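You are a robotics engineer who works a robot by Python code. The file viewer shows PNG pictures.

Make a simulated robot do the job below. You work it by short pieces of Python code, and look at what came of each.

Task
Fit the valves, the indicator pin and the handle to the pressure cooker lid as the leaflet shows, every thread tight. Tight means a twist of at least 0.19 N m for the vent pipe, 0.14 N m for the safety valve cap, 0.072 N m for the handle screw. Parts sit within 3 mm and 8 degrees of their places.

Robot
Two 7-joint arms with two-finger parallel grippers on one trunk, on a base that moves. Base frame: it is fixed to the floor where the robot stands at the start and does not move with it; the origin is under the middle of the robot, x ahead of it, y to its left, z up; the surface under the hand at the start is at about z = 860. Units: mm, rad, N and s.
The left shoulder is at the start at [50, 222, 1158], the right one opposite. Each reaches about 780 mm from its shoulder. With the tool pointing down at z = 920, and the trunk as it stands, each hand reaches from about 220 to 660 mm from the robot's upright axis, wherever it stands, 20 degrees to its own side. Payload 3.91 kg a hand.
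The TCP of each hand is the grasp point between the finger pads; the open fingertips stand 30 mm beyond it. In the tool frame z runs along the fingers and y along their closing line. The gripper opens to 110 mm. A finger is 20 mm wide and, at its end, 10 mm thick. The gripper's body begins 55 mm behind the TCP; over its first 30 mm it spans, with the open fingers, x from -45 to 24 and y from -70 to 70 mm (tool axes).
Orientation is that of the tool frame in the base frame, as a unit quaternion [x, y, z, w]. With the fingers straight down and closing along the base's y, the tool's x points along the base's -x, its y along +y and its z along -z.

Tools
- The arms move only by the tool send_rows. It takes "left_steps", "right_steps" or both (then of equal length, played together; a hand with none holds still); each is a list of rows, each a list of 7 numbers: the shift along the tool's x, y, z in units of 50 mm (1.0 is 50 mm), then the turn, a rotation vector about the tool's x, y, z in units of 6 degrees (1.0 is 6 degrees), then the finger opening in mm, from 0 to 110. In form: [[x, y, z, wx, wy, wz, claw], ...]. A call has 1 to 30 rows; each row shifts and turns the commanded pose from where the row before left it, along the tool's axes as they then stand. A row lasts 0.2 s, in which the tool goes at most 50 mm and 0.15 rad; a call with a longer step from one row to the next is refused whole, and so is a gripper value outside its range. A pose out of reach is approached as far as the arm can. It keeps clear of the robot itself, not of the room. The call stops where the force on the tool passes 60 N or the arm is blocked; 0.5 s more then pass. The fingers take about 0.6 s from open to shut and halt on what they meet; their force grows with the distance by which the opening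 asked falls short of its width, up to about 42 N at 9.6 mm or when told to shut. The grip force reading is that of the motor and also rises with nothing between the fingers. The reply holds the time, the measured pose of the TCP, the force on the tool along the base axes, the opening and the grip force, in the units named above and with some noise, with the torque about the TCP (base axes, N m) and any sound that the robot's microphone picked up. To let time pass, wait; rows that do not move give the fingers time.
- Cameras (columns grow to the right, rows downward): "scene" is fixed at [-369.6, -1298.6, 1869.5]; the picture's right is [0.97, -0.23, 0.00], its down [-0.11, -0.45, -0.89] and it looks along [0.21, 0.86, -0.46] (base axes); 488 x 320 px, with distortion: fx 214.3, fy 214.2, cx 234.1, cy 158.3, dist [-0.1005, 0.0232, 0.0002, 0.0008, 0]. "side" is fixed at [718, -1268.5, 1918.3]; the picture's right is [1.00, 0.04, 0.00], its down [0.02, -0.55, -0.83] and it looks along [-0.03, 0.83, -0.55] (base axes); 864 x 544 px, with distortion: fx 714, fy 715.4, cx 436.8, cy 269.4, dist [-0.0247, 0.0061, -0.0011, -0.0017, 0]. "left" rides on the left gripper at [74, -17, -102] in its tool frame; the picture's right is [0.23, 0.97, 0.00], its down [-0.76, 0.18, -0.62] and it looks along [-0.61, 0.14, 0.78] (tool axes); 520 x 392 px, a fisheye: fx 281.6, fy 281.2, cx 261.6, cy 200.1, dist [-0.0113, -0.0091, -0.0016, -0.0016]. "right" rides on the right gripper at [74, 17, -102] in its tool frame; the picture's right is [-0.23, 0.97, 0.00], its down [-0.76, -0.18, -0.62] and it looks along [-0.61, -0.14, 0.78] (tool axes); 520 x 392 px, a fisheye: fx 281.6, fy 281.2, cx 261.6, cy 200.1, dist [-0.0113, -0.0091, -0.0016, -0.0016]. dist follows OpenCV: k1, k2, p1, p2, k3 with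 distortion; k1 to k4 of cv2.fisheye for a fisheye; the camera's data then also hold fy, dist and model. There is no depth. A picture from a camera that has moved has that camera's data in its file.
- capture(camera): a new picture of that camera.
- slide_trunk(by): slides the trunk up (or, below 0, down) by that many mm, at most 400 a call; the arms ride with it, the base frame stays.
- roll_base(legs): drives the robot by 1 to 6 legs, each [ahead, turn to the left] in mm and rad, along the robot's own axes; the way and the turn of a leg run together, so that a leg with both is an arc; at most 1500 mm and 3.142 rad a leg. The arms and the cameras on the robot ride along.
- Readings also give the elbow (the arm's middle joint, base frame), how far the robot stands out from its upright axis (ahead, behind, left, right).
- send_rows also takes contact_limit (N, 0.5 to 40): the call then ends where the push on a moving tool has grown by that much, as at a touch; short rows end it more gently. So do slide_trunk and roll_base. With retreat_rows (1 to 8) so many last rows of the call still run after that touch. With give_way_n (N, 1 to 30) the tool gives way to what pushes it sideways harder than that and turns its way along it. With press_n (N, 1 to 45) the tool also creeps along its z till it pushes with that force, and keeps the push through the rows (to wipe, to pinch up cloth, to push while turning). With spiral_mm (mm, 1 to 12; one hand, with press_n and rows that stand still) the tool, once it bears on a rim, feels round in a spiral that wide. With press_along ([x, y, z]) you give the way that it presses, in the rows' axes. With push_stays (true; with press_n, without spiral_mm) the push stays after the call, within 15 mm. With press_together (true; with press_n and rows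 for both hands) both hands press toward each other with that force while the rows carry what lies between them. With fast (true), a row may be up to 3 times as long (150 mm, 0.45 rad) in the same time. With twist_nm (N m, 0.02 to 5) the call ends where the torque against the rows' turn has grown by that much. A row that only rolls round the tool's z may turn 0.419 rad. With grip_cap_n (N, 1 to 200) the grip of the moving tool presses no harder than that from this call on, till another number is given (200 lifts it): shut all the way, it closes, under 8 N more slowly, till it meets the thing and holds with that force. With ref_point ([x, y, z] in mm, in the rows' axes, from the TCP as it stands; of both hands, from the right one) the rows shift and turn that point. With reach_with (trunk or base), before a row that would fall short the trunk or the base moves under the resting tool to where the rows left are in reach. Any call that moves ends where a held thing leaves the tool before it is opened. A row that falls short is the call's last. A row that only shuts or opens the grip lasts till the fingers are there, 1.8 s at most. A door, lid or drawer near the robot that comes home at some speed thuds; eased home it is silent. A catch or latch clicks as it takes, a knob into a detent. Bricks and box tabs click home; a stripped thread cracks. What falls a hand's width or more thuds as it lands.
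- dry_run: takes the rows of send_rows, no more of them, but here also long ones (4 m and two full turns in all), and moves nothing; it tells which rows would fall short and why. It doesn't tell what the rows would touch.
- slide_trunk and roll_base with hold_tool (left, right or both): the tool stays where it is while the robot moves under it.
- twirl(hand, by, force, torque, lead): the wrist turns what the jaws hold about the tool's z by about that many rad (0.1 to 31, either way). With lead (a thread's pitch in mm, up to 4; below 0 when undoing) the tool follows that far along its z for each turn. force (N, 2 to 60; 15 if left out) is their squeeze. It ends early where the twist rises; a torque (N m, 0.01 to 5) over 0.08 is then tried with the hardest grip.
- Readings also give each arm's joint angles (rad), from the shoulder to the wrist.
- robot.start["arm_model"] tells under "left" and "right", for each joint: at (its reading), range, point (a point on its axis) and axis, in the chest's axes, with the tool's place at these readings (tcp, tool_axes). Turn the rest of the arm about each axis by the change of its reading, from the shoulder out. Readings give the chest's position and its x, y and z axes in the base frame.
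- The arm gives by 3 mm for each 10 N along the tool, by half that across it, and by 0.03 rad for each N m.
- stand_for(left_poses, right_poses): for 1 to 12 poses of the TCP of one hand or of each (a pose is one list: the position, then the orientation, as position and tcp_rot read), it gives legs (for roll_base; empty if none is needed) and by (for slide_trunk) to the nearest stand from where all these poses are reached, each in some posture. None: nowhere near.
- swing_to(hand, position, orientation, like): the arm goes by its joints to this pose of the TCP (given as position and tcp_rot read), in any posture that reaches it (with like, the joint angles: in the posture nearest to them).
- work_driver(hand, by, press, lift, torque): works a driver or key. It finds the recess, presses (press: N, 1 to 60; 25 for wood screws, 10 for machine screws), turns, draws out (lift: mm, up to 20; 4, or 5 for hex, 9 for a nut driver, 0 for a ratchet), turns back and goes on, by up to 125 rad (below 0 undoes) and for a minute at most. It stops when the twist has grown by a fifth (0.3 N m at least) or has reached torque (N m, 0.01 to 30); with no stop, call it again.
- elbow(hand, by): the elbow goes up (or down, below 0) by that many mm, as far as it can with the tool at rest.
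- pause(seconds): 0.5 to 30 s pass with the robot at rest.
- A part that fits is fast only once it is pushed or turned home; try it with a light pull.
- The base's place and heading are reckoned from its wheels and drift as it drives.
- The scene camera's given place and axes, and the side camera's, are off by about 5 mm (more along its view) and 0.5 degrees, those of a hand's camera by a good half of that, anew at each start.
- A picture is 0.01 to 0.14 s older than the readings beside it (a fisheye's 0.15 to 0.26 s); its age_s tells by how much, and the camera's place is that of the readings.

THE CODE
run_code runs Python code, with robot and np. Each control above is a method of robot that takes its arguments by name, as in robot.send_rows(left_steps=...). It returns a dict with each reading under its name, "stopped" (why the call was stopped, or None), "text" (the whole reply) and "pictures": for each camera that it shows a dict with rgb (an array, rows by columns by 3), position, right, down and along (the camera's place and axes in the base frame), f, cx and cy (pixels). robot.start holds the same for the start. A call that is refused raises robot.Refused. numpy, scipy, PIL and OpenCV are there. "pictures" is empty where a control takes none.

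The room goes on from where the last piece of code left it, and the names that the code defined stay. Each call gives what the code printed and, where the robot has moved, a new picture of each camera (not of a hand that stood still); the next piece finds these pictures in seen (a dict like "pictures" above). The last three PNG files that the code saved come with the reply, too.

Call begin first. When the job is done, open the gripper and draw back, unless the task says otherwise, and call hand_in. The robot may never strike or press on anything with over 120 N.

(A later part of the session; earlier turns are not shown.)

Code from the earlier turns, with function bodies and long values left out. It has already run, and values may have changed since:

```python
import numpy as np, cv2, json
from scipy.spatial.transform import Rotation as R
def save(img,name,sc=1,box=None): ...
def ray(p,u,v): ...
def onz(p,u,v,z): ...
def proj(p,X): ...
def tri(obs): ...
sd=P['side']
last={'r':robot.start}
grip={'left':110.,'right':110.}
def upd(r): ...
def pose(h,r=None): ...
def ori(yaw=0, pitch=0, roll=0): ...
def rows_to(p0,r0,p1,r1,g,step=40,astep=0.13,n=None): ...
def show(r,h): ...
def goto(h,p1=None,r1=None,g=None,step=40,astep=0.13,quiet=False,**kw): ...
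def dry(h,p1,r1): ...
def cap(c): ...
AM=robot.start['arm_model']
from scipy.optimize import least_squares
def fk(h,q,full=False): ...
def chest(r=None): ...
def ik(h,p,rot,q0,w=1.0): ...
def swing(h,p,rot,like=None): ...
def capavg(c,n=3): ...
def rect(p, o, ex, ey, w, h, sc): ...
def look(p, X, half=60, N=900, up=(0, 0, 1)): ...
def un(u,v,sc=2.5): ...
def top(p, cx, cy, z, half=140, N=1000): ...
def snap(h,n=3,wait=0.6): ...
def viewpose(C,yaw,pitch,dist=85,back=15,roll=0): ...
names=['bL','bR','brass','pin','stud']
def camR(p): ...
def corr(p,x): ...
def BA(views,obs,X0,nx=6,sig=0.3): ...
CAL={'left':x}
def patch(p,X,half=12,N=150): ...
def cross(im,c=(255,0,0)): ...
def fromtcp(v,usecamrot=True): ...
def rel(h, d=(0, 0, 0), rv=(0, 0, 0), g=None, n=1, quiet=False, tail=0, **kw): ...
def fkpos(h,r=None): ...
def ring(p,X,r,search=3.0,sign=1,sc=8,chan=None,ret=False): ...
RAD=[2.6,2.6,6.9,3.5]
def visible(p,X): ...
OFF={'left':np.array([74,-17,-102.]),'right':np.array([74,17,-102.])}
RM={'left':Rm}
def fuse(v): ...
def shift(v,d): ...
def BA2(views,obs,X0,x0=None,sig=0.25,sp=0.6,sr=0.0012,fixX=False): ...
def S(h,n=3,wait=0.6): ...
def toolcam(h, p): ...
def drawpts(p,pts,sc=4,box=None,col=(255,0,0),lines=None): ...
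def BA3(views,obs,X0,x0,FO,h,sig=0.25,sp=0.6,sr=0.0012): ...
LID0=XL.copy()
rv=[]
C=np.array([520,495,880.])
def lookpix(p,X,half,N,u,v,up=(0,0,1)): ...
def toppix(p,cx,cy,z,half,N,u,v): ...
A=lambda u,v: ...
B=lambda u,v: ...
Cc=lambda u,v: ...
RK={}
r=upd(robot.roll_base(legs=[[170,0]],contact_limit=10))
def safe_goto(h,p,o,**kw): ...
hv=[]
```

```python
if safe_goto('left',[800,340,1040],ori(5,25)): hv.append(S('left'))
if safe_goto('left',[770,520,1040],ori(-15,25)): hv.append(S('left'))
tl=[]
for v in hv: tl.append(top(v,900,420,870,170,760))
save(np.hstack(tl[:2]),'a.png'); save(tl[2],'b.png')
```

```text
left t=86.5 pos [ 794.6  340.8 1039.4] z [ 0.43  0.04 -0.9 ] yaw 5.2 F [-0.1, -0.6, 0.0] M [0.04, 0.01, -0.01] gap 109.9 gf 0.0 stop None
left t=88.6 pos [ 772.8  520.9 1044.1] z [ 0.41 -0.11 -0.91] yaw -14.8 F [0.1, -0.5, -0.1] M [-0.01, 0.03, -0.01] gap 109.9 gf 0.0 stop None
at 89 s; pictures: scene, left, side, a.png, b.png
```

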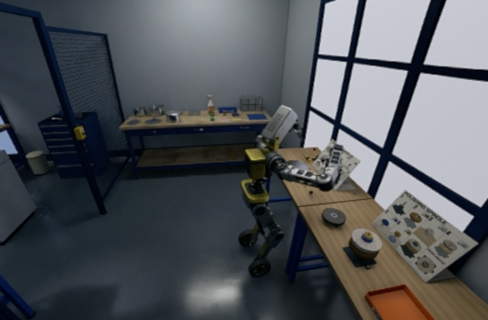

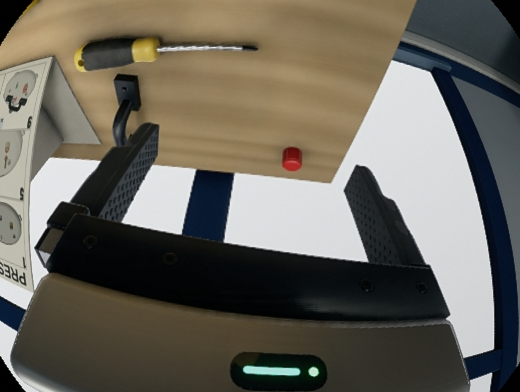

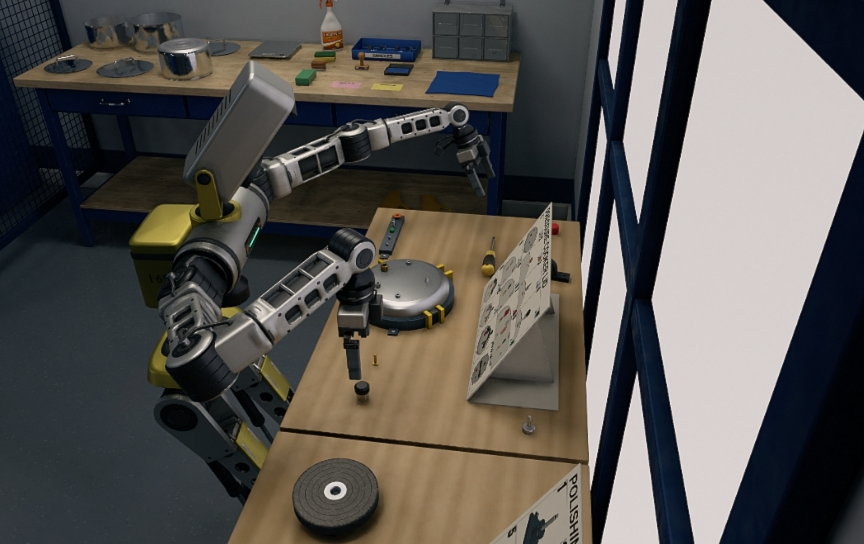

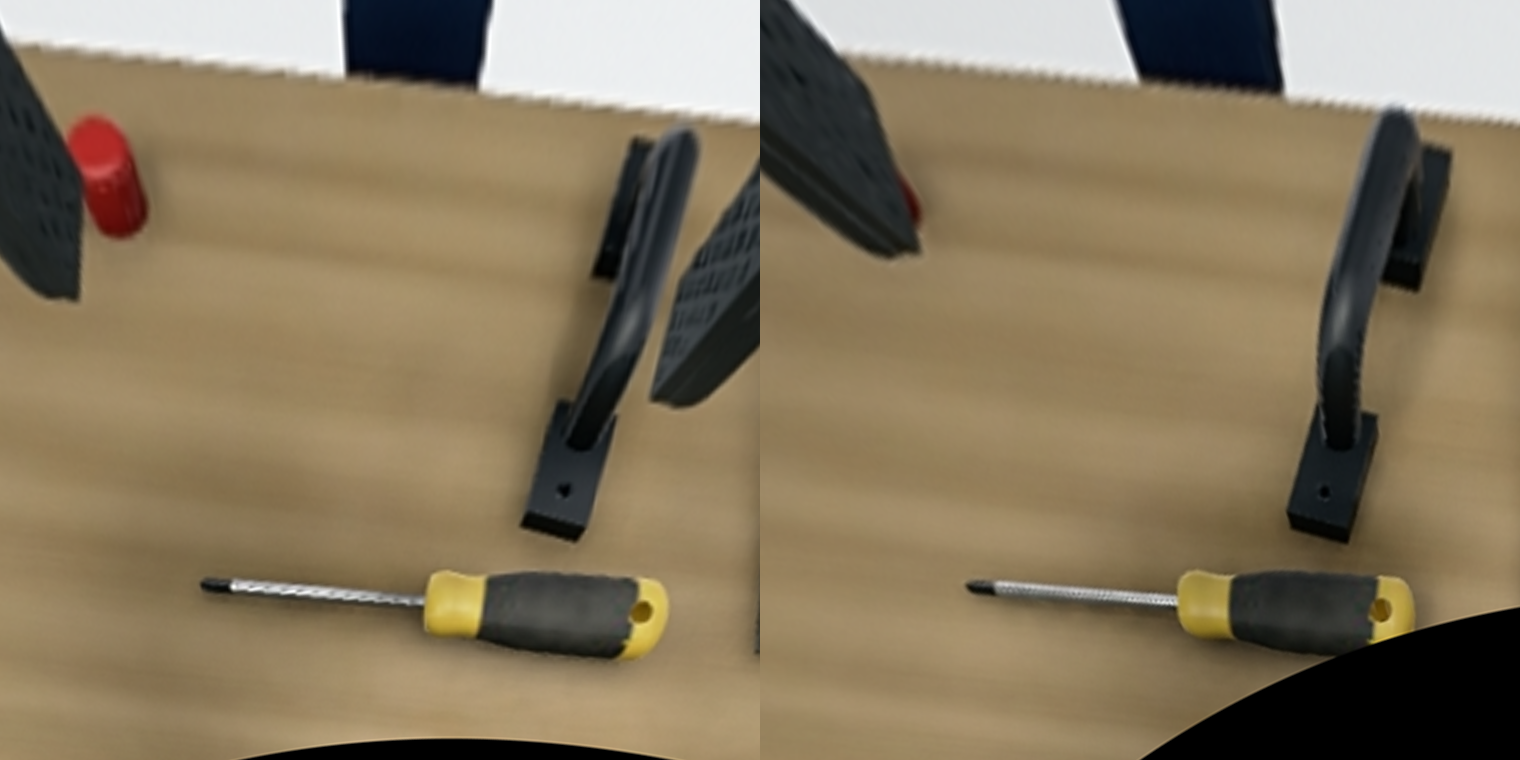

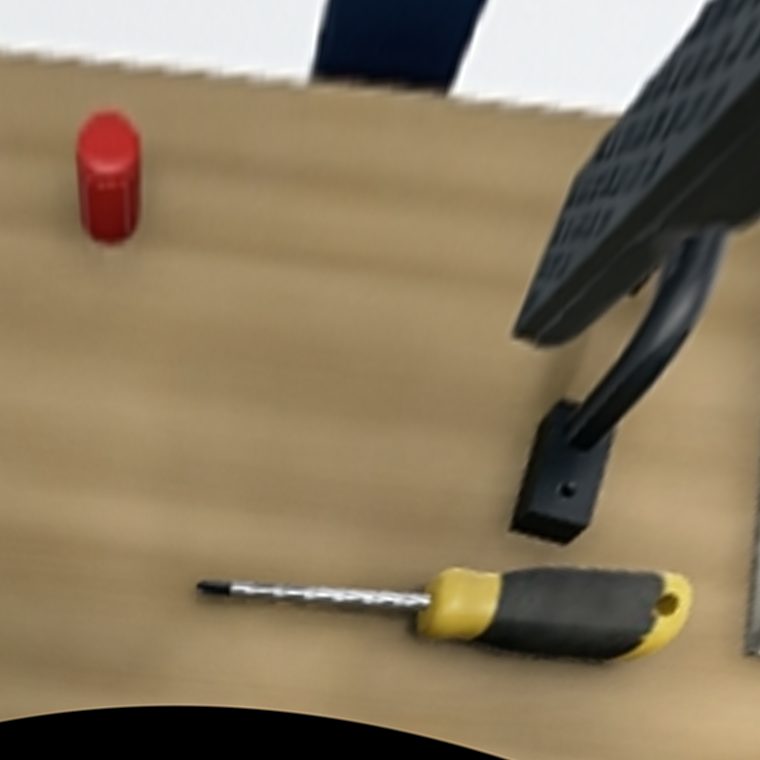

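```python
T=lambda i,u,v:toppix(hv[i],900,420,870,170,760,u,v)
FAR={}
for n,o in dict(hole=[T(0,563,490),T(1,1324-760,491),T(2,568,490)],
  cornerL=[T(0,520,527),T(1,1288-760,528),T(2,511,529)],cornerR=[T(0,576,542),T(1,1347-760,543),T(2,567,545)],
  tip=[T(0,200,584),T(1,965-760,586),T(2,195,587)],collar=[T(0,232,586),T(1,995-760,588),T(2,230,589)],neck=[T(0,425,600),T(1,1178-760,600),T(2,428,601)],
  hang=[T(0,642,612),T(1,1380-760,610),T(2,667,603)],
  red=[T(0,97,146),T(2,108,141)],redbase=[T(0,118,210),T(2,110,213)],
  arch=[T(0,683,128),T(1,1396-760,109)],farcR=[T(1,1451-760,151),(sd,571,275)]).items():
    FAR[n],e=tri(o); print(n,FAR[n],e)
print(last['r']['chest position'])
for name,tgt in [('red',[987,535,880]),('handle',[918,322,905])]:
  for pitch in (20,30,40,50,60):
    for yaw in ([20] if name=='red' else [-13]):
        o=ori(yaw,pitch); pp=np.array(tgt)-o.apply([0,0,22])
        w=pp-o.apply([0,0,190]); sh=np.array(last['r']['chest position'])+[50,222,0]
        print(name,pitch,pp,'wrist',w,'dist %.0f'%np.linalg.norm(w-sh),'horiz %.0f'%np.linalg.norm((w-sh)[:2]))
print(np.linalg.norm(np.array(AM['left']['point'][3])-AM['left']['point'][1]),np.linalg.norm(np.array(AM['left']['point'][3])-AM['left']['point'][5]))
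```

```text
hole [849.19 337.69 871.69] [0.86, 0.44, 0.5]
cornerL [839.11 354.91 861.48] [0.19, 0.05, 0.18]
cornerR [833.06 327.86 859.78] [0.39, 0.21, 0.22]
tip [810.44 501.8  865.1 ] [0.44, 0.23, 0.23]
collar [808.21 486.43 867.55] [0.53, 0.16, 0.38]
neck [798.75 400.66 874.77] [0.6, 0.33, 0.59]
hang [787.18 312.73 890.76] [0.2, 0.42, 0.61]
red [990.11 541.15 881.51] [0.08, 0.08]
redbase [986.05 540.75 861.07] [0.12, 0.12]
arch [960.45 307.16 911.37] [0.2, 0.2]
farcR [1003.3   282.84  875.19] [5.22, 5.22]
[169.1, 0.1, 1152.8]
red 20 [979.93 532.43 900.67] wrist [ 918.86  510.2  1079.21] dist 760 horiz 757
red 30 [976.66 531.24 899.05] wrist [ 887.39  498.75 1063.6 ] dist 729 horiz 723
red 40 [973.71 530.16 896.85] wrist [ 858.95  488.39 1042.4 ] dist 702 horiz 693
red 50 [971.16 529.24 894.14] wrist [ 834.39  479.46 1016.27] dist 681 horiz 667
red 60 [969.1  528.48 891.  ] wrist [814.47 472.21 986.  ] dist 667 horiz 646
handle 20 [910.67 323.69 925.67] wrist [ 847.35  338.31 1104.21] dist 641 horiz 639
handle 30 [907.28 324.47 924.05] wrist [ 814.72  345.84 1088.6 ] dist 612 horiz 608
handle 40 [904.22 325.18 921.85] wrist [ 785.22  352.65 1067.4 ] dist 587 horiz 581
handle 50 [901.58 325.79 919.14] wrist [ 759.76  358.53 1041.27] dist 569 horiz 558
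handle 60 [899.44 326.29 916.  ] wrist [ 739.11  363.3  1011.  ] dist 557 horiz 539
298.3213200560765 288.66426865824593
at 89 s; pictures: none, as the robot has not moved
```

```python
LID=LID0.copy()
def detect(cv,Xs,use=(0,1,2,3),search=4,thr=5.0,verbose=True):
    out=[]
    for j in use:
        if not visible(cv,Xs[j]): continue
        Y,sc=ring(cv,Xs[j],RAD[j],search=search)
        if verbose: print(' ',names[j],(Y-Xs[j])[:2],'%.1f'%sc,end=';')
        if sc>thr: out.append((j,proj(cv,Y)[0]))
    if verbose: print()
    return out
def xf(X,t):
    c=LID0[:2].mean(0); return R.from_euler('z',t[3]).apply(X-c)+c+t[:3]
def fitlid(vs,dets,t0=np.zeros(4)):
    def f(z):
        Xs=xf(LID0,z[:4]); D=z[4:].reshape(-1,6); res=[]
        for v,d,de in zip(vs,D,dets):
            if de: res.append(((proj(corr(shift(v,d),CAL[v['hand']]),Xs[[j for j,_ in de]])-np.array([u for _,u in de]))/.3).ravel())
        return np.r_[np.concatenate(res),(D[:,:3]/.6).ravel(),(D[:,3:]/.0012).ravel()]
    s_=least_squares(f,np.r_[t0,np.zeros(6*len(vs))],loss='soft_l1',f_scale=1.5,x_scale=np.r_[1,1,1,.003,([1]*3+[.003]*3)*len(vs)])
    n=2*sum(len(d) for d in dets); print('lid shift',s_.x[:3],'yaw %.2f'%np.degrees(s_.x[3]),'res %.2f'%(f(s_.x)[:n].std()*.3))
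    return s_.x[:4]
goto('left',[640,400,1060],ori(0,10),quiet=True)
lv=[];C=np.array([570,190,928.])
for yaw,pitch,d in [(0,0,85),(-45,5,85),(-20,15,90)]:
    pp,o=viewpose(C,yaw,pitch,d); 
    if safe_goto('left',pp,o,quiet=True): lv.append(S('left'))
dets=[detect(v,LID,search=6) for v in lv]
tl_=fitlid(lv,dets); LID=xf(LID0,tl_); print(LID)
goto('left',[520,480,1080],ori(0,0))
```

```text
bL [-3.81 -0.13] 9.6;  bR [-3.15  0.27] 9.8;  brass [-3.52 -0.2 ] 7.8;  pin [-3.71  0.1 ] 7.9;
  bL [-3.06  0.77] 9.3;  bR [-2.64  0.66] 9.7;  brass [-3.46  0.7 ] 5.9;  pin [-2.31  0.52] 7.5;
  bL [-2.22  0.48] 9.9;  bR [-2.25 -0.14] 9.2;  brass [-2.46  0.33] 6.9;  pin [-2.19  0.01] 8.8;
lid shift [-2.97  0.42  0.04] yaw 0.15 res 0.24
[[582.31 266.36 927.6 ]
 [566.7  119.31 928.1 ]
 [522.61 234.16 936.27]
 [514.69 158.88 933.2 ]
 [633.99 186.29 931.16]]
left t=99.5 pos [ 518.5  478.9 1079.1] z [-0.   -0.01 -1.  ] yaw 0.1 F [1.1, 1.1, 0.1] M [-0.01, 0.0, 0.01] gap 109.9 gf 0.1 stop None
at 100 s; pictures: scene, left, side
```

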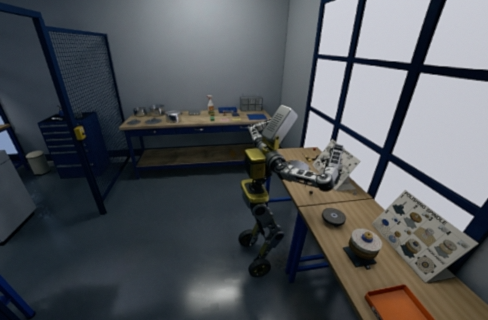

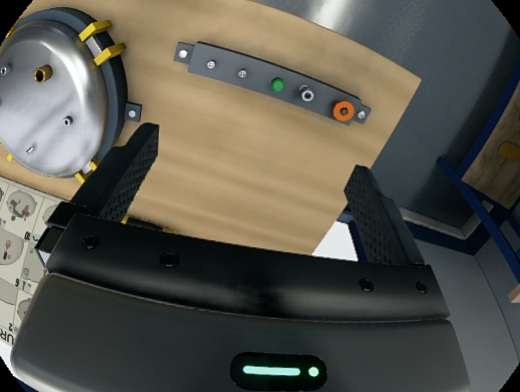

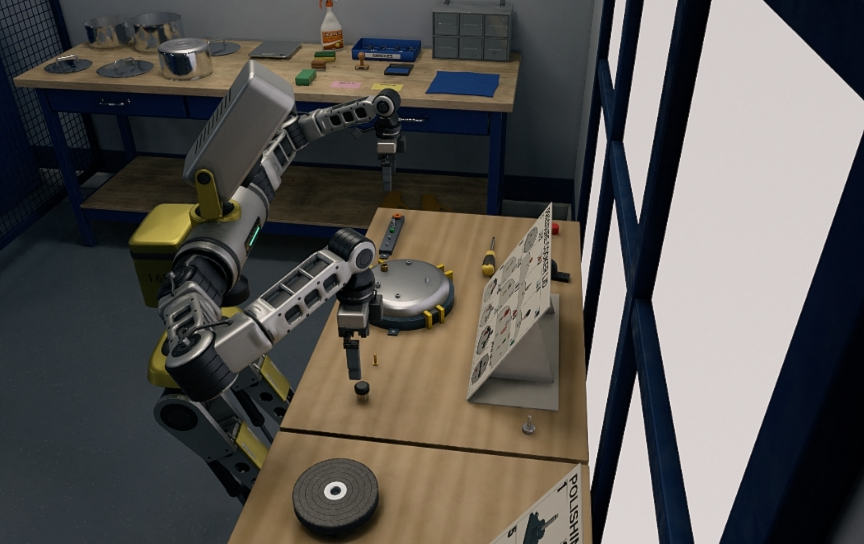

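```python
goto('right',[540,-50,1060],ori(20,5),quiet=True)
rvs=[];C=np.array([560,180,928.])
for yaw,pitch,d in [(30,10,90),(0,10,90),(0,30,100),(45,25,100),(80,15,90),(60,5,100),(110,10,100)]:
    pp,o=viewpose(C,yaw,pitch,d)
    if safe_goto('right',pp,o,quiet=True): rvs.append(snap('right')); print(yaw,last['r']['right_joint angles'])
RM['right']=R.concatenate([v['rot'].inv()*R.from_matrix(camR(v)) for v in rvs]).mean()
rf=[fuse(v) for v in rvs]
save(np.vstack([np.hstack([cross(patch(v,LID[j],16,190)) for v in rf]) for j in range(4)]),'a.png')
goto('right',[560,-20,1040],ori(30,0),quiet=True)
ims=[];CAL['right']=np.zeros(6)
for g in [80,30,8]:
    rel('right',g=g,tail=3,quiet=True); p=snap('right'); gp=last['r']['right_finger_gap']; print(gp)
    pts=[[a,b*(gp/2+.9),30] for a in(-9.4,9.4) for b in(-1,1)]
    ims.append(drawpts(toolcam('right',p),pts,3,(140,90,390,260)))
rel('right',g=110,tail=2,quiet=True)
save(np.vstack([np.hstack(ims[:2]),np.hstack([ims[2],ims[2]*0])]),'b.png')
```

```text
30 [1.852, -0.206, -1.682, 1.443, -1.429, 1.365, -2.025]
0 [1.885, -0.347, -1.71, 1.271, -1.389, 1.431, -1.546]
0 [1.838, -0.38, -1.658, 1.564, -1.808, 1.578, -1.183]
45 [1.777, -0.016, -1.648, 1.81, -1.782, 1.239, -2.03]
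80 [1.698, -0.031, -1.583, 1.492, -1.47, 1.306, -3.014]
60 [1.777, -0.204, -1.607, 1.302, -1.396, 1.468, -2.683]
NOT REACHED right hand would fall short: row 2, 3, 4, 5 (row 2: joint 7 at its end (1 is at the shoulder); short by 1.0 mm and 0.052 rad; another posture of the arm reaches the last pose; with reach_with the robot looks for a place from which the rows are in reach)
80.2
30.2
8.8
at 122 s; pictures: scene, right, side, a.png, b.png
```

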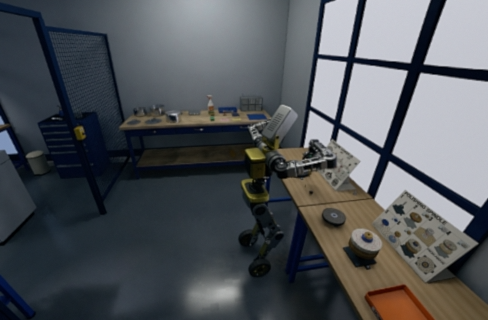

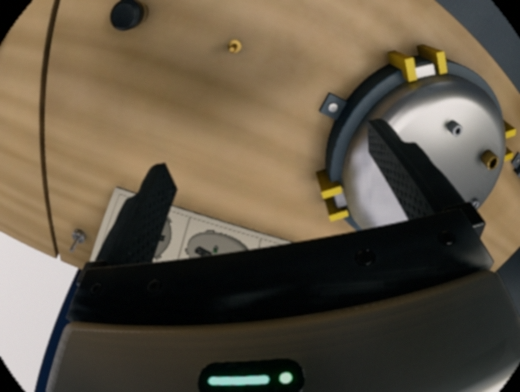

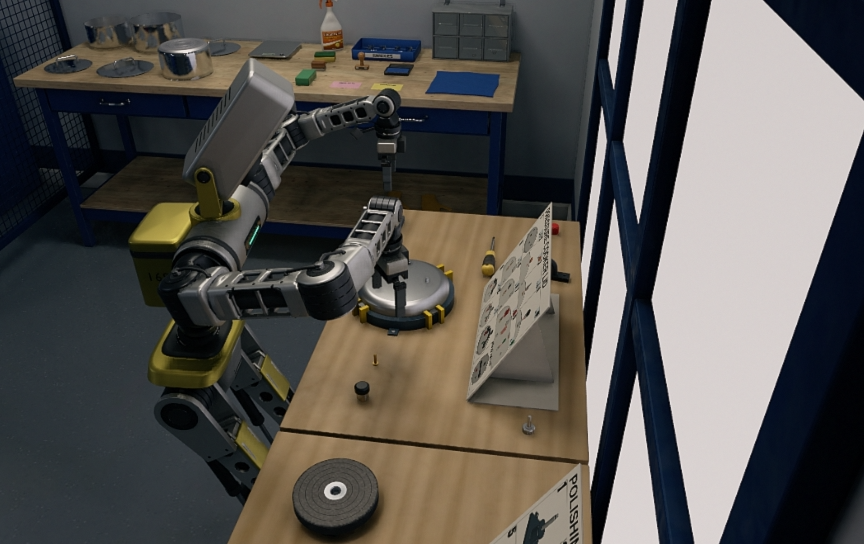

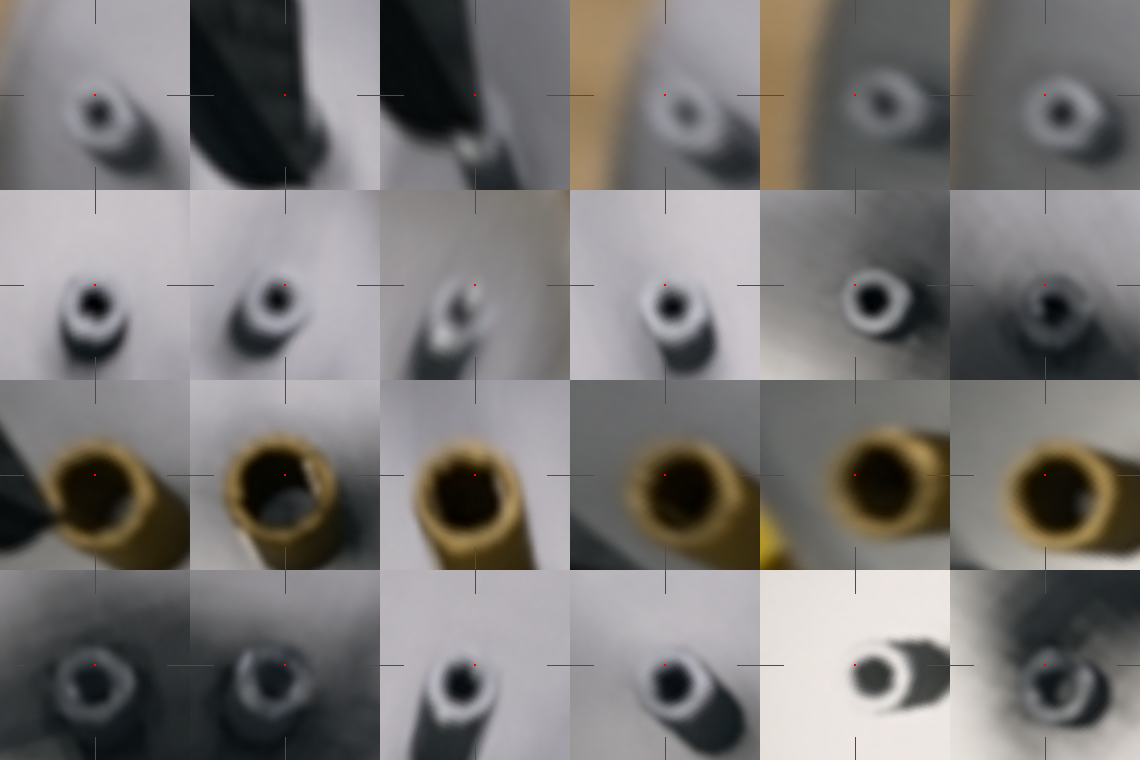

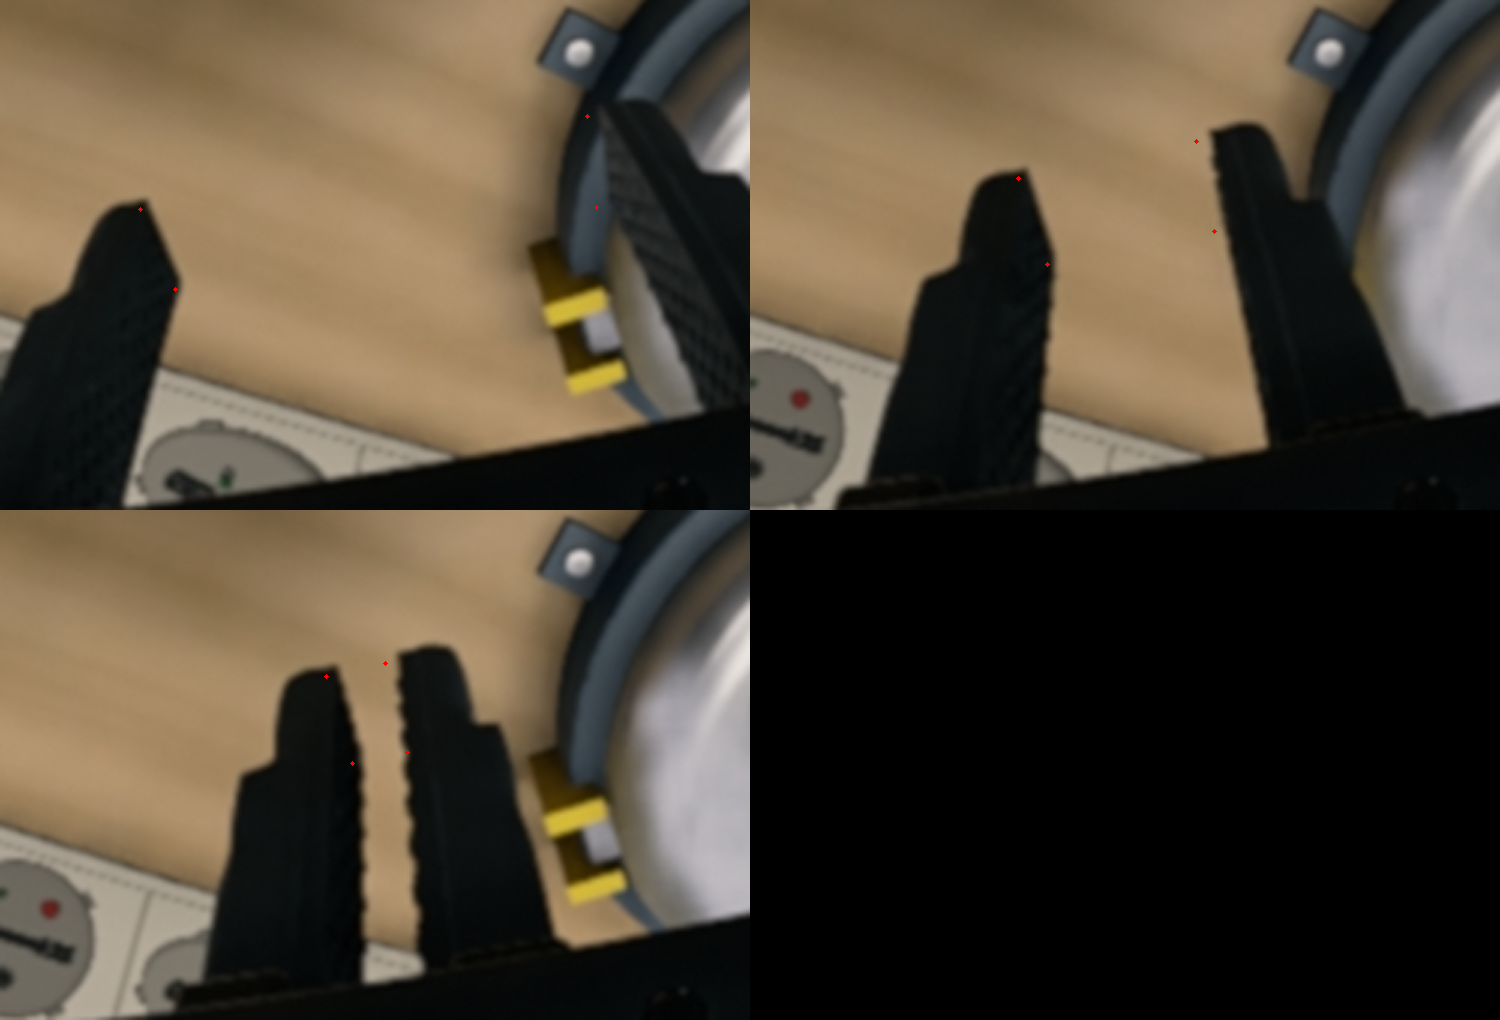

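```python
FOr=[(80.2,1,-1,146,199),(80.2,-1,-1,181,282),(80.2,1,1,602,106),(30.2,1,-1,1026-750,168),(30.2,-1,-1,1055-750,257),(30.2,1,1,1211-750,131),(8.8,1,-1,337,665-510),(8.8,1,1,398,654-510)]
FOr=[(g,a,b,np.array([(u+.5)/3-.5+140,(v+.5)/3-.5+90])) for g,a,b,u,v in FOr]
dr=[detect(v,LID,search=6,thr=4) for v in rf]
dr[1]=[d for d in dr[1] if d[0]!=0]; dr[2]=[d for d in dr[2] if d[0]>1]
tc=dict(rf[0]); tc['position']=OFF['right'].copy(); tc['right'],tc['down'],tc['along']=RM['right'].as_matrix().T
def f(z):
    x=z[:6]; t=z[6:9]; D=z[9:].reshape(-1,6); res=[]
    for v,d,de in zip(rf,D,dr):
        res.append(((proj(corr(shift(v,d),x),LID[[j for j,_ in de]]+t)-np.array([u for _,u in de]))/.3).ravel())
    fr=(proj(corr(tc,x),[[a*9.4,b*(g/2+.9),30] for g,a,b,_ in FOr])-np.array([o[3] for o in FOr])).ravel()/0.5
    return np.r_[np.concatenate(res),fr,x[:3]/3,x[3:]/.006,t/.7,(D[:,:3]/.6).ravel(),(D[:,3:]/.0012).ravel()]
s_=least_squares(f,np.zeros(9+6*len(rf)),loss='soft_l1',f_scale=1.5,x_scale=np.r_[1,1,1,[.003]*3,1,1,1,([1]*3+[.003]*3)*len(rf)])
print(s_.x[:3],np.degrees(s_.x[3:6]),s_.x[6:9]); n=2*sum(map(len,dr)); print(f(s_.x)[:n].std()*.3,f(s_.x)[n:n+16]*.5)
CAL['right']=s_.x[:6]
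goto('right',[600,-200,1040],ori(0,10),quiet=True)
pv=[];C=np.array([862,-252,870.])
for yaw,pitch,d in [(0,35,110),(-10,50,80),(10,35,80)]:
    pp,o=viewpose(C,yaw,pitch,d,10); pp[1]-=20
    if safe_goto('right',pp,o): pv.append(S('right'))
save(np.hstack([look(v,C,30,480) for v in pv]),'a.png')
```

```text
bL [-3.13 -0.59] 6.5;  bR [-3.25 -0.04] 8.5;  brass [-3.01 -0.23] 5.9;  pin [-3.25  0.1 ] 5.5;
  bL [ 1.34 -1.62] 3.9;  bR [-2.37  1.13] 7.8;  brass [-2.39  1.82] 5.5;  pin [-2.49  1.93] 5.6;
  bL [-4.37  0.51] 4.1;  bR [-4.65  2.55] 5.8;  brass [-3.02  1.58] 6.6;  pin [-3.17  2.19] 8.2;
  bL [-3.03 -3.63] 5.0;  bR [-3.51 -1.28] 8.4;  brass [-2.74 -2.89] 5.4;  pin [-3.14 -1.31] 8.4;
  bL [-1.48 -5.06] 4.9;  bR [-2.67 -3.02] 8.7;  brass [-1.19 -4.18] 5.7;  pin [-2.02 -3.14] 9.6;
  bL [-3.04 -2.86] 5.9;  bR [-4.13 -1.8 ] 5.6;  brass [-3.39 -1.87] 6.8;  pin [-3.87 -1.93] 6.1;
[-3.73  1.19  2.68] [-0.02  0.66  0.07] [ 0.13 -0.41 -1.13]
0.15331899405605695 [-0.04  0.12 -0.17 -0.12 -0.18  0.02  0.55  0.15  0.21 -0.41 -0.55  0.03  0.13  0.17 -0.07 -0.31]
right t=125.3 pos [ 787.  -270.6  950.8] z [ 0.57 -0.   -0.82] yaw 0.3 F [0.2, 0.5, -0.7] M [0.03, -0.03, -0.01] gap 109.8 gf 0.1 stop None
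right t=126.9 pos [ 796.6 -264.2  913.5] z [ 0.76 -0.13 -0.64] yaw -9.7 F [0.0, 0.2, -0.8] M [0.01, 0.05, -0.05] gap 109.8 gf 0.1 stop None
right t=128.8 pos [ 810.1 -281.7  931.7] z [ 0.57  0.1  -0.82] yaw 9.5 F [0.3, 0.2, 0.8] M [0.01, 0.0, 0.0] gap 109.8 gf 0.1 stop None
at 129 s; pictures: scene, right, side, a.png
```

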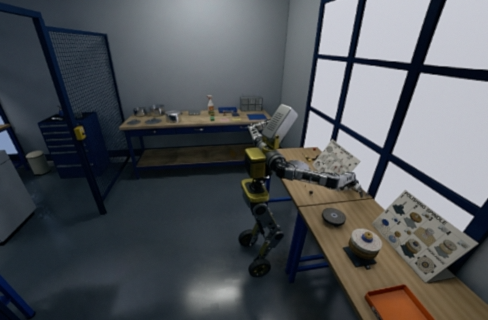

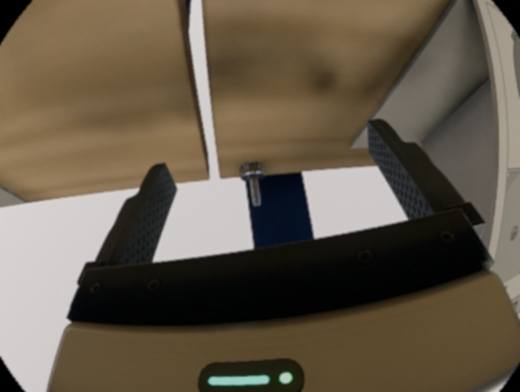

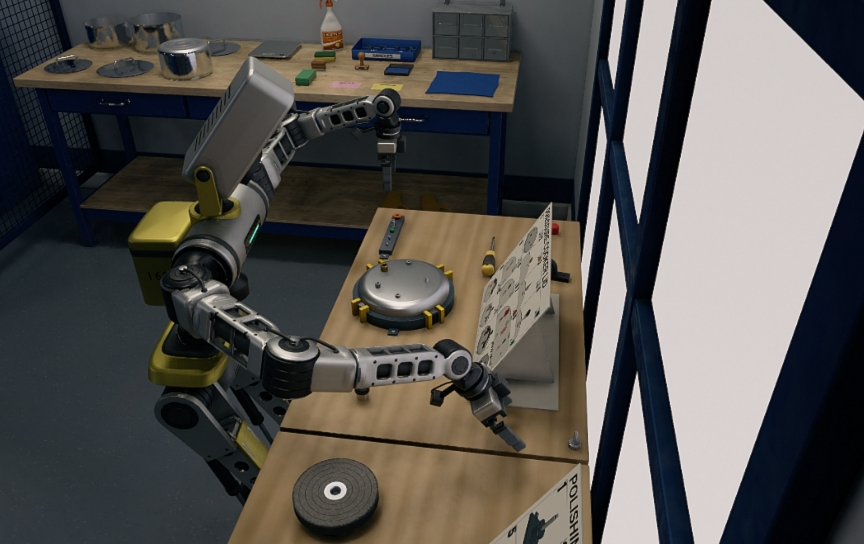

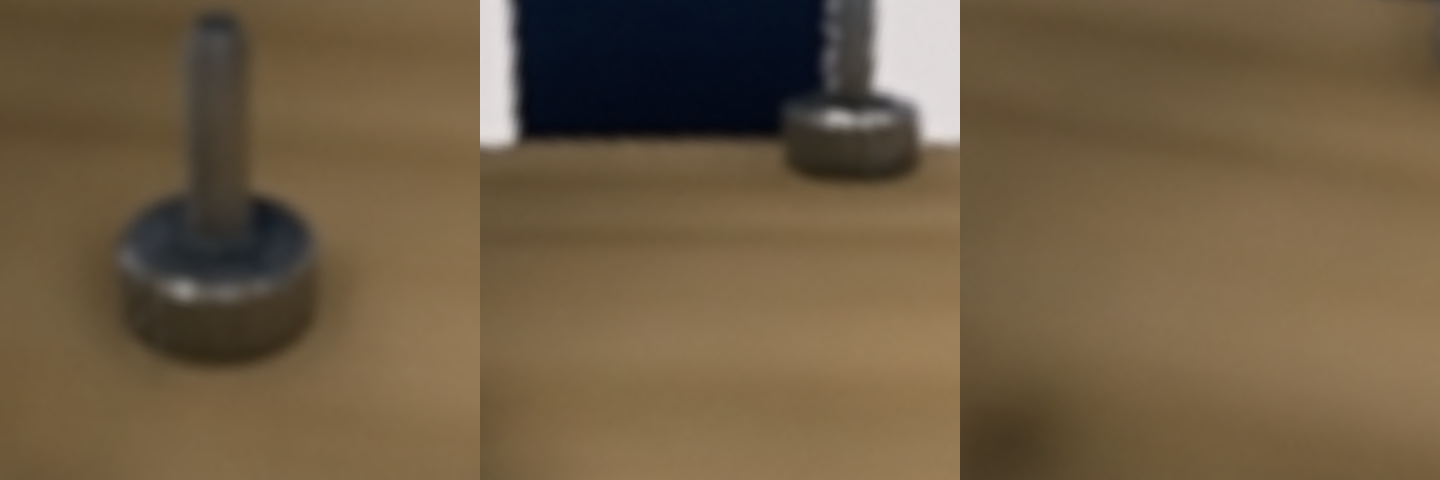

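```python
s1=capavg('side',2); pa=S('right',wait=2.0); s2=capavg('side',2)
print(last['r']['text'])
d=np.abs(s2['rgb'].astype(int)-sd['rgb'].astype(int)).max(2).astype(np.uint8)
save(np.hstack([sd['rgb'][180:470,330:620],s2['rgb'][180:470,330:620],cv2.cvtColor(np.clip(d[180:470,330:620].astype(int)*3,0,255).astype(np.uint8),cv2.COLOR_GRAY2RGB)]),'a.png',1.8)
save(np.vstack([np.hstack([pv[0]['rgb'],pv[1]['rgb']]),np.hstack([pv[2]['rgb'],pa['rgb']])]),'b.png',1.4)
```

```text
time: 131.4
left_position: [518.9, 478.9, 1079.5]
left_tcp_rot: [-0.001, 1.0, -0.003, -0.001]
left_force: [-0.4, -0.4, 0.5]
left_mean force: [0.07, -0.05, -0.13]
left_moment: [-0.01, 0.03, 0.04]
left_finger_gap: 109.9
left_gripper_force: 0.0
left_joint angles: [1.829, 1.524, -1.473, 1.723, 1.648, -1.92, 0.216]
left_elbow: [251.8, 517.0, 1170.1]
right_position: [810.2, -281.7, 931.6]
right_tcp_rot: [-0.079, 0.95, 0.024, 0.302]
right_force: [-0.6, -0.2, -0.4]
right_mean force: [0.0, -0.22, 0.15]
right_moment: [-0.02, 0.01, 0.01]
right_finger_gap: 109.8
right_gripper_force: 0.0
right_joint angles: [1.593, 0.763, -1.868, 1.271, -1.751, 0.737, -2.662]
right_elbow: [444.9, -415.0, 1158.1]
trunk travel left (down, up): [-400.0, 82.0]
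robot x, y, heading: [168.8, -2.7, -0.001]
stands out: [677.0, 293.0, 571.0, 481.0]
chest position: [168.6, -0.6, 1159.8]
chest axes: [[1.0, 0.0002, 0.0], [-0.0002, 1.0, 0.0], [0.0, 0.0, 1.0]]
at 131 s; pictures: scene, side, a.png, b.png
```

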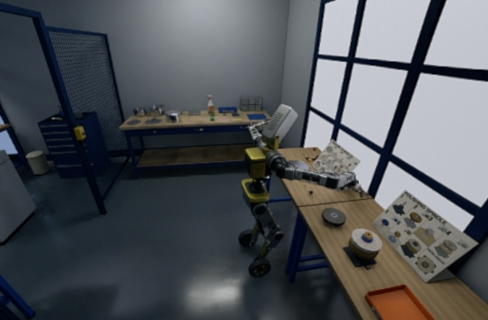

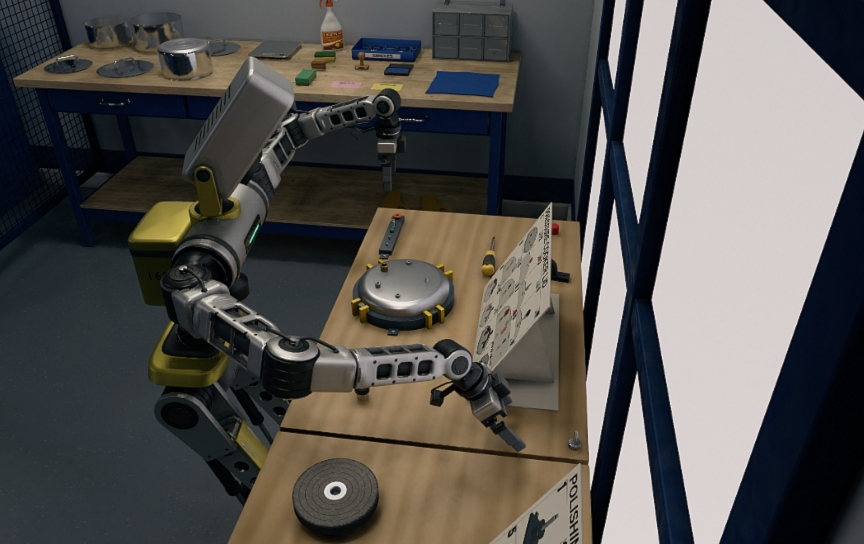

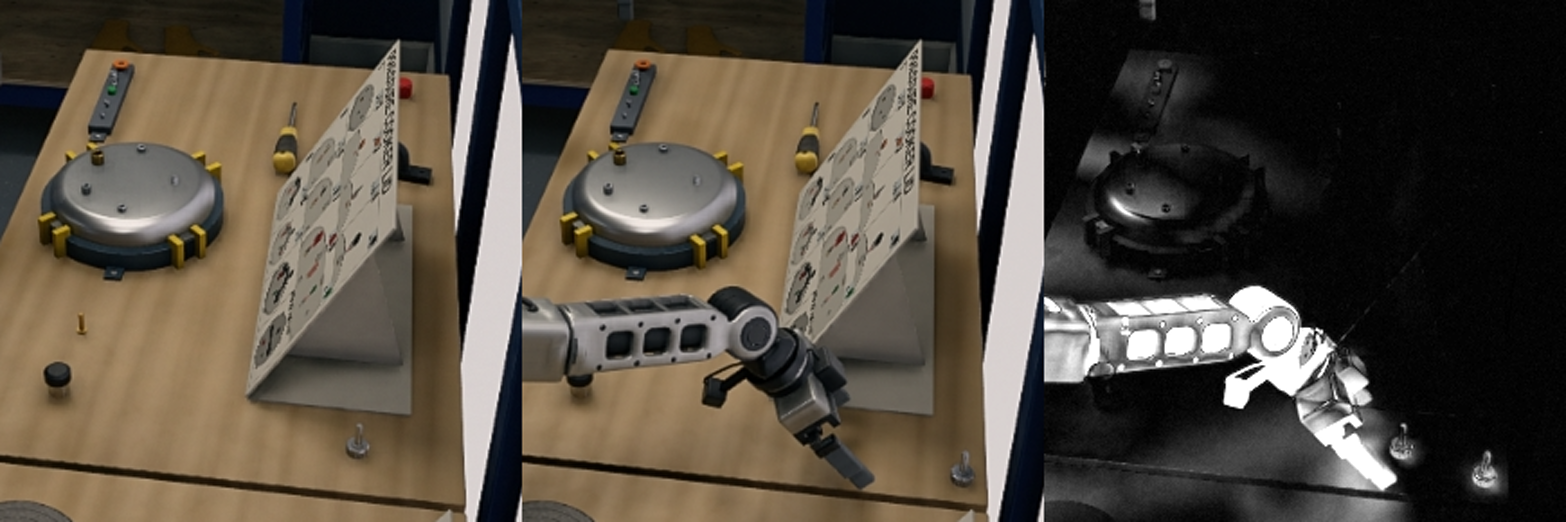

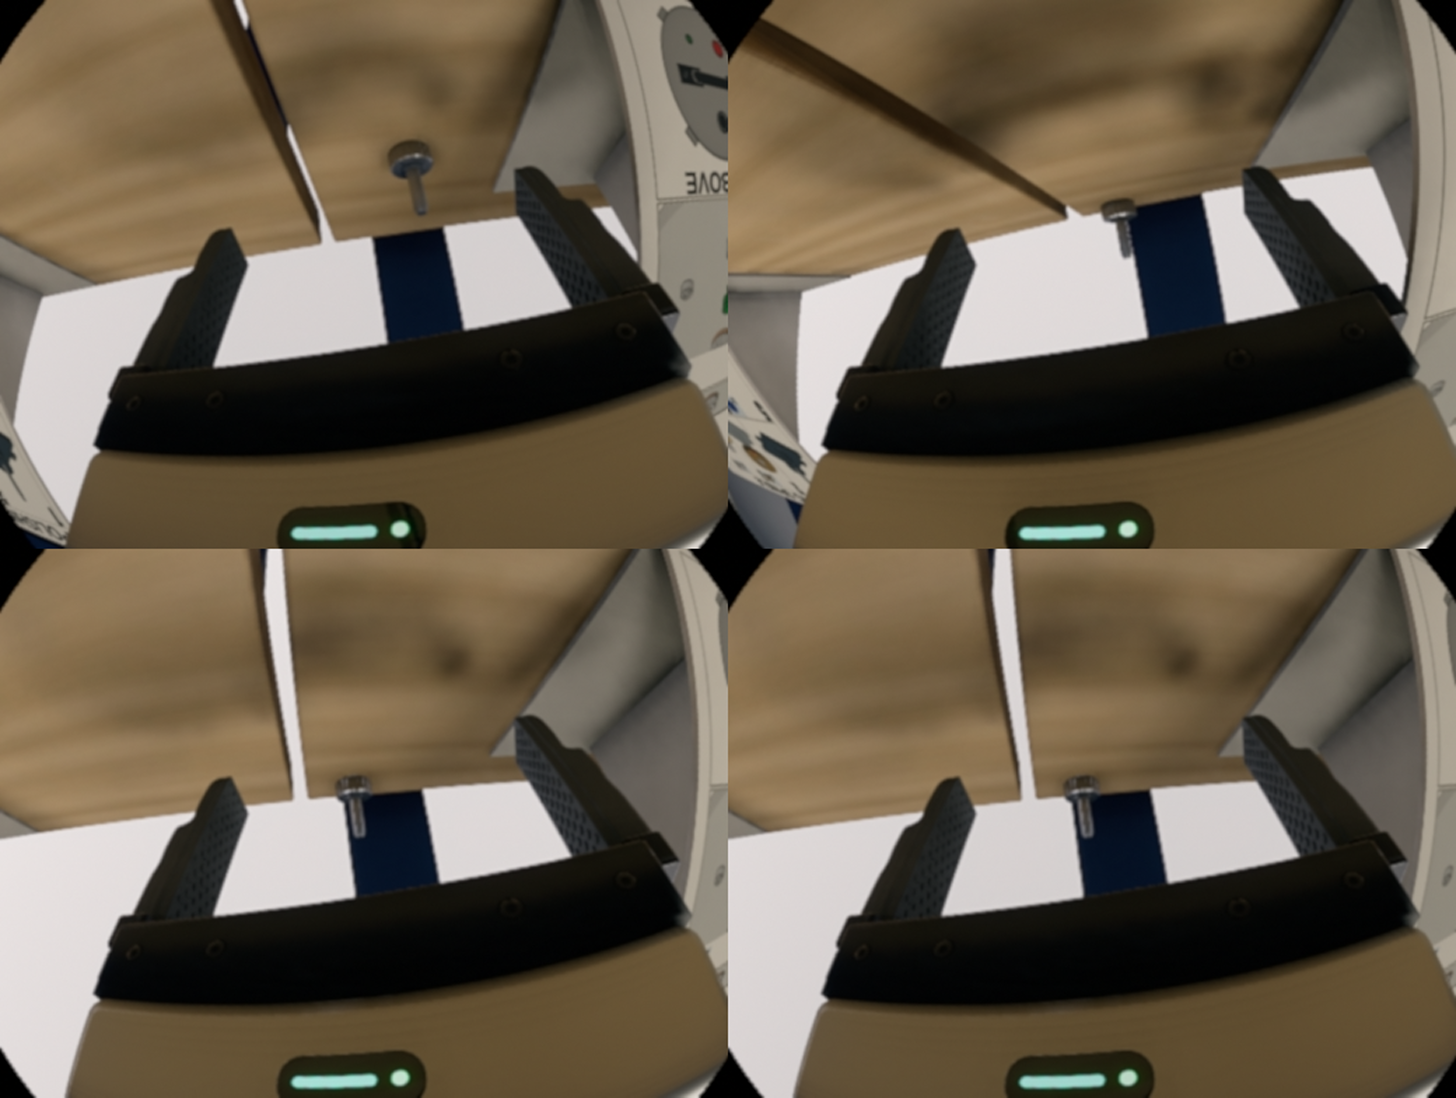

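```python
g=onz(s2,574,442,866); print(g)
X1,e=tri([(pv[1],(1120-728)/1.4,211/1.4),(pv[2],354/1.4,(790-549)/1.4),(s2,574.5,442)]); print(X1,e)
save(np.hstack([look(pv[0],[862,-252,878],30,480),look(pv[1],X1+[0,0,10],30,480),look(pa,X1+[0,0,10],30,480)]),'a.png')
sh=np.array(last['r']['chest position'])+[50,-222,0]
for pitch in (30,40,50,60):
    o=ori(0,pitch); pp=X1+[0,0,15]-o.apply([0,0,22]); w=pp-o.apply([0,0,190])
    print(pitch,pp,w,'dist %.0f horiz %.0f'%(np.linalg.norm(w-sh),np.linalg.norm((w-sh)[:2])))
print(robot.stand_for(right_poses=[list(map(float,X1+[-14,0,32]))+list(map(float,ori(0,40).as_quat()))])['text'])
```

```text
[ 948.06 -283.02  866.  ]
[ 948.47 -285.24  866.31] [0.71, 0.97, 1.46]
30 [ 937.47 -285.24  900.36] [ 842.47 -285.24 1064.9 ] dist 634 horiz 627
40 [ 934.33 -285.24  898.16] [ 812.2  -285.24 1043.71] dist 608 horiz 597
50 [ 931.61 -285.24  895.45] [ 786.06 -285.24 1017.58] dist 588 horiz 571
60 [ 929.41 -285.24  892.31] [ 764.87 -285.24  987.31] dist 576 horiz 550
legs: [[0.0, 0.785], [106.1, 0.0], [0.0, -0.262]]
by: -200.0
at 131 s; pictures: scene, side, a.png
```

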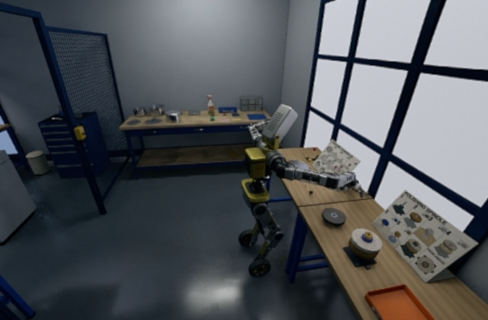

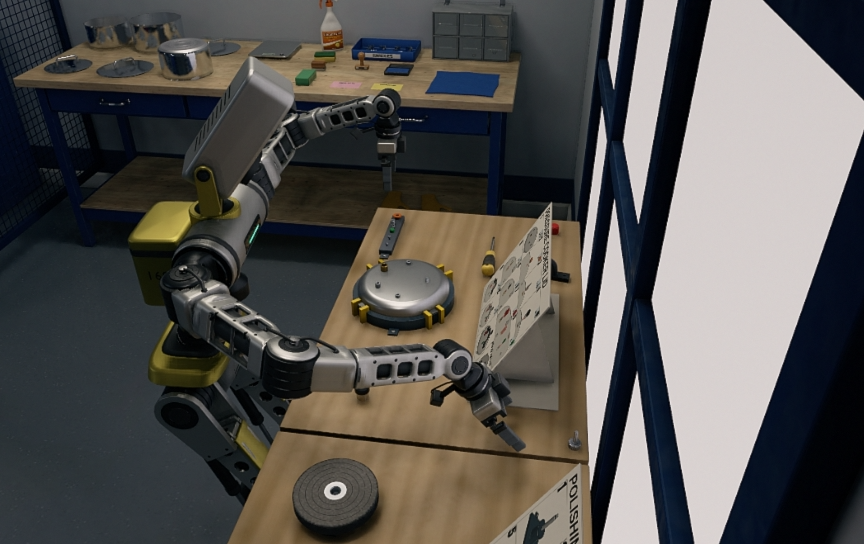

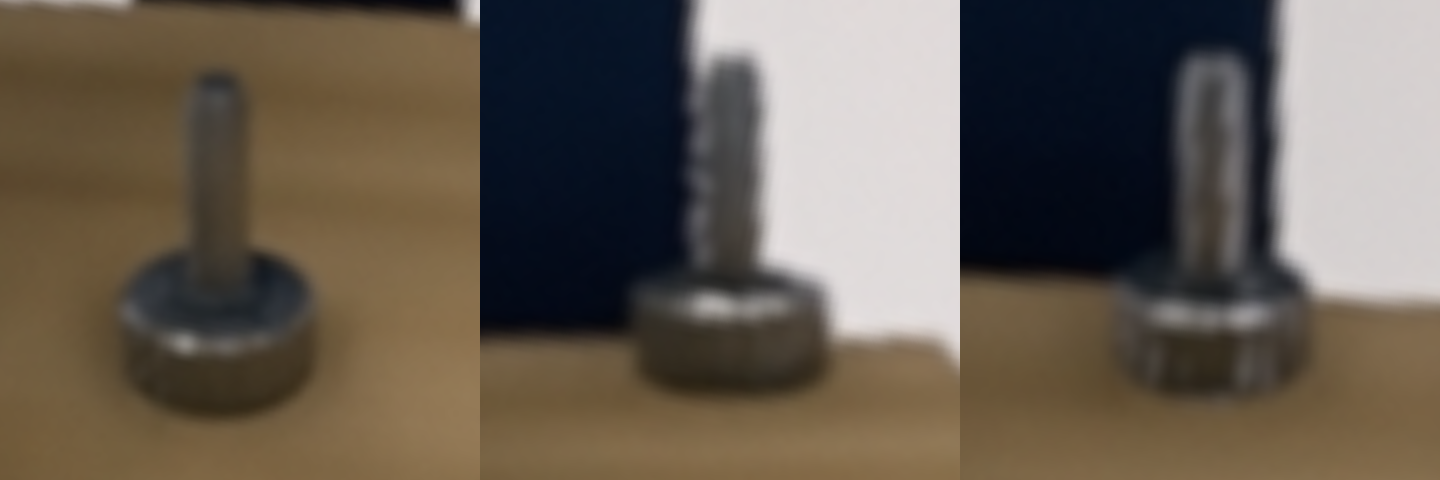

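```python
goto('right',[740,-305,1000],ori(0,35),g=60)
r=upd(robot.roll_base(legs=[[55,0]],contact_limit=10)); print(r['stopped'],r['robot x, y, heading'],r['chest position'],r['time']); print([l for l in r['text'].split('\n') if 'sound' in l or 'crawl' in l])
```

```text
right t=132.4 pos [ 740.2 -307.2 1000.4] z [ 0.57  0.   -0.82] yaw -0.0 F [0.0, -0.8, -0.9] M [-0.03, 0.03, -0.02] gap 60.3 gf 0.1 stop None
stopped in leg 1: the robot was blocked (the scanner: something stands in the base's way); the commanded pose is now the measured one [183.9, -1.8, -0.006] [182.0, -0.4, 1160.0] 134.9
[]
at 135 s; pictures: scene, right, left, side
```

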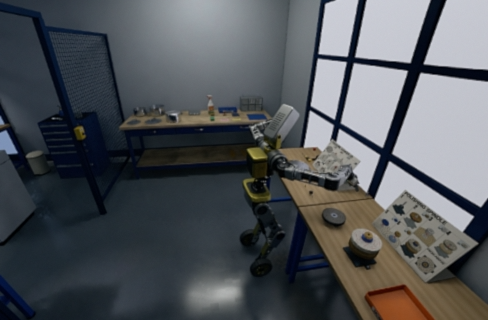

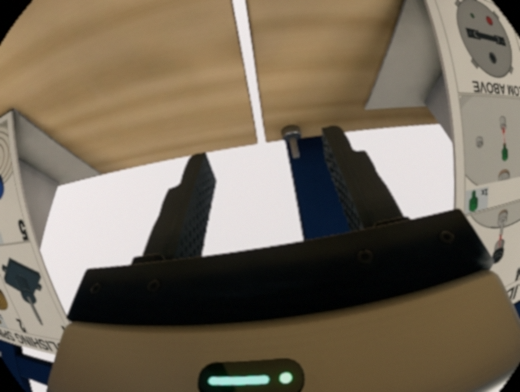

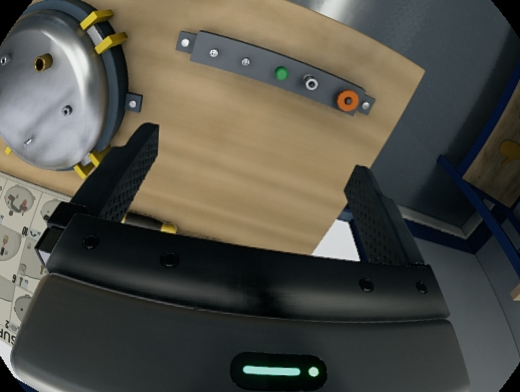

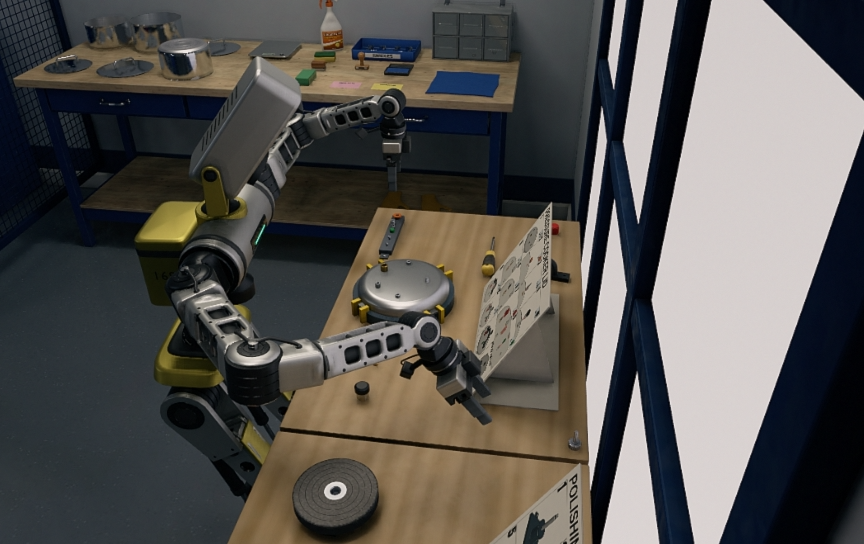

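```python
o=ori(-4,50); G=np.array([948.5,-285.2,889.]); pg=G-o.apply([0,0,22])
dry('right',pg,o)
safe_goto('right',pg-o.apply([0,0,50]),o,g=44)
pb=S('right')
save(np.hstack([look(pb,G-[0,0,10],35,700),cv2.resize(pb['rgb'],None,fx=700/392,fy=700/392)[:700]]),'a.png')
```

```text
every row is in reach
right t=136.2 pos [ 894.3 -279.9  936.5] z [ 0.76 -0.06 -0.65] yaw -4.0 F [0.6, 0.4, -0.3] M [0.01, -0.01, 0.02] gap 44.4 gf 0.1 stop None
at 137 s; pictures: scene, right, side, a.png
```

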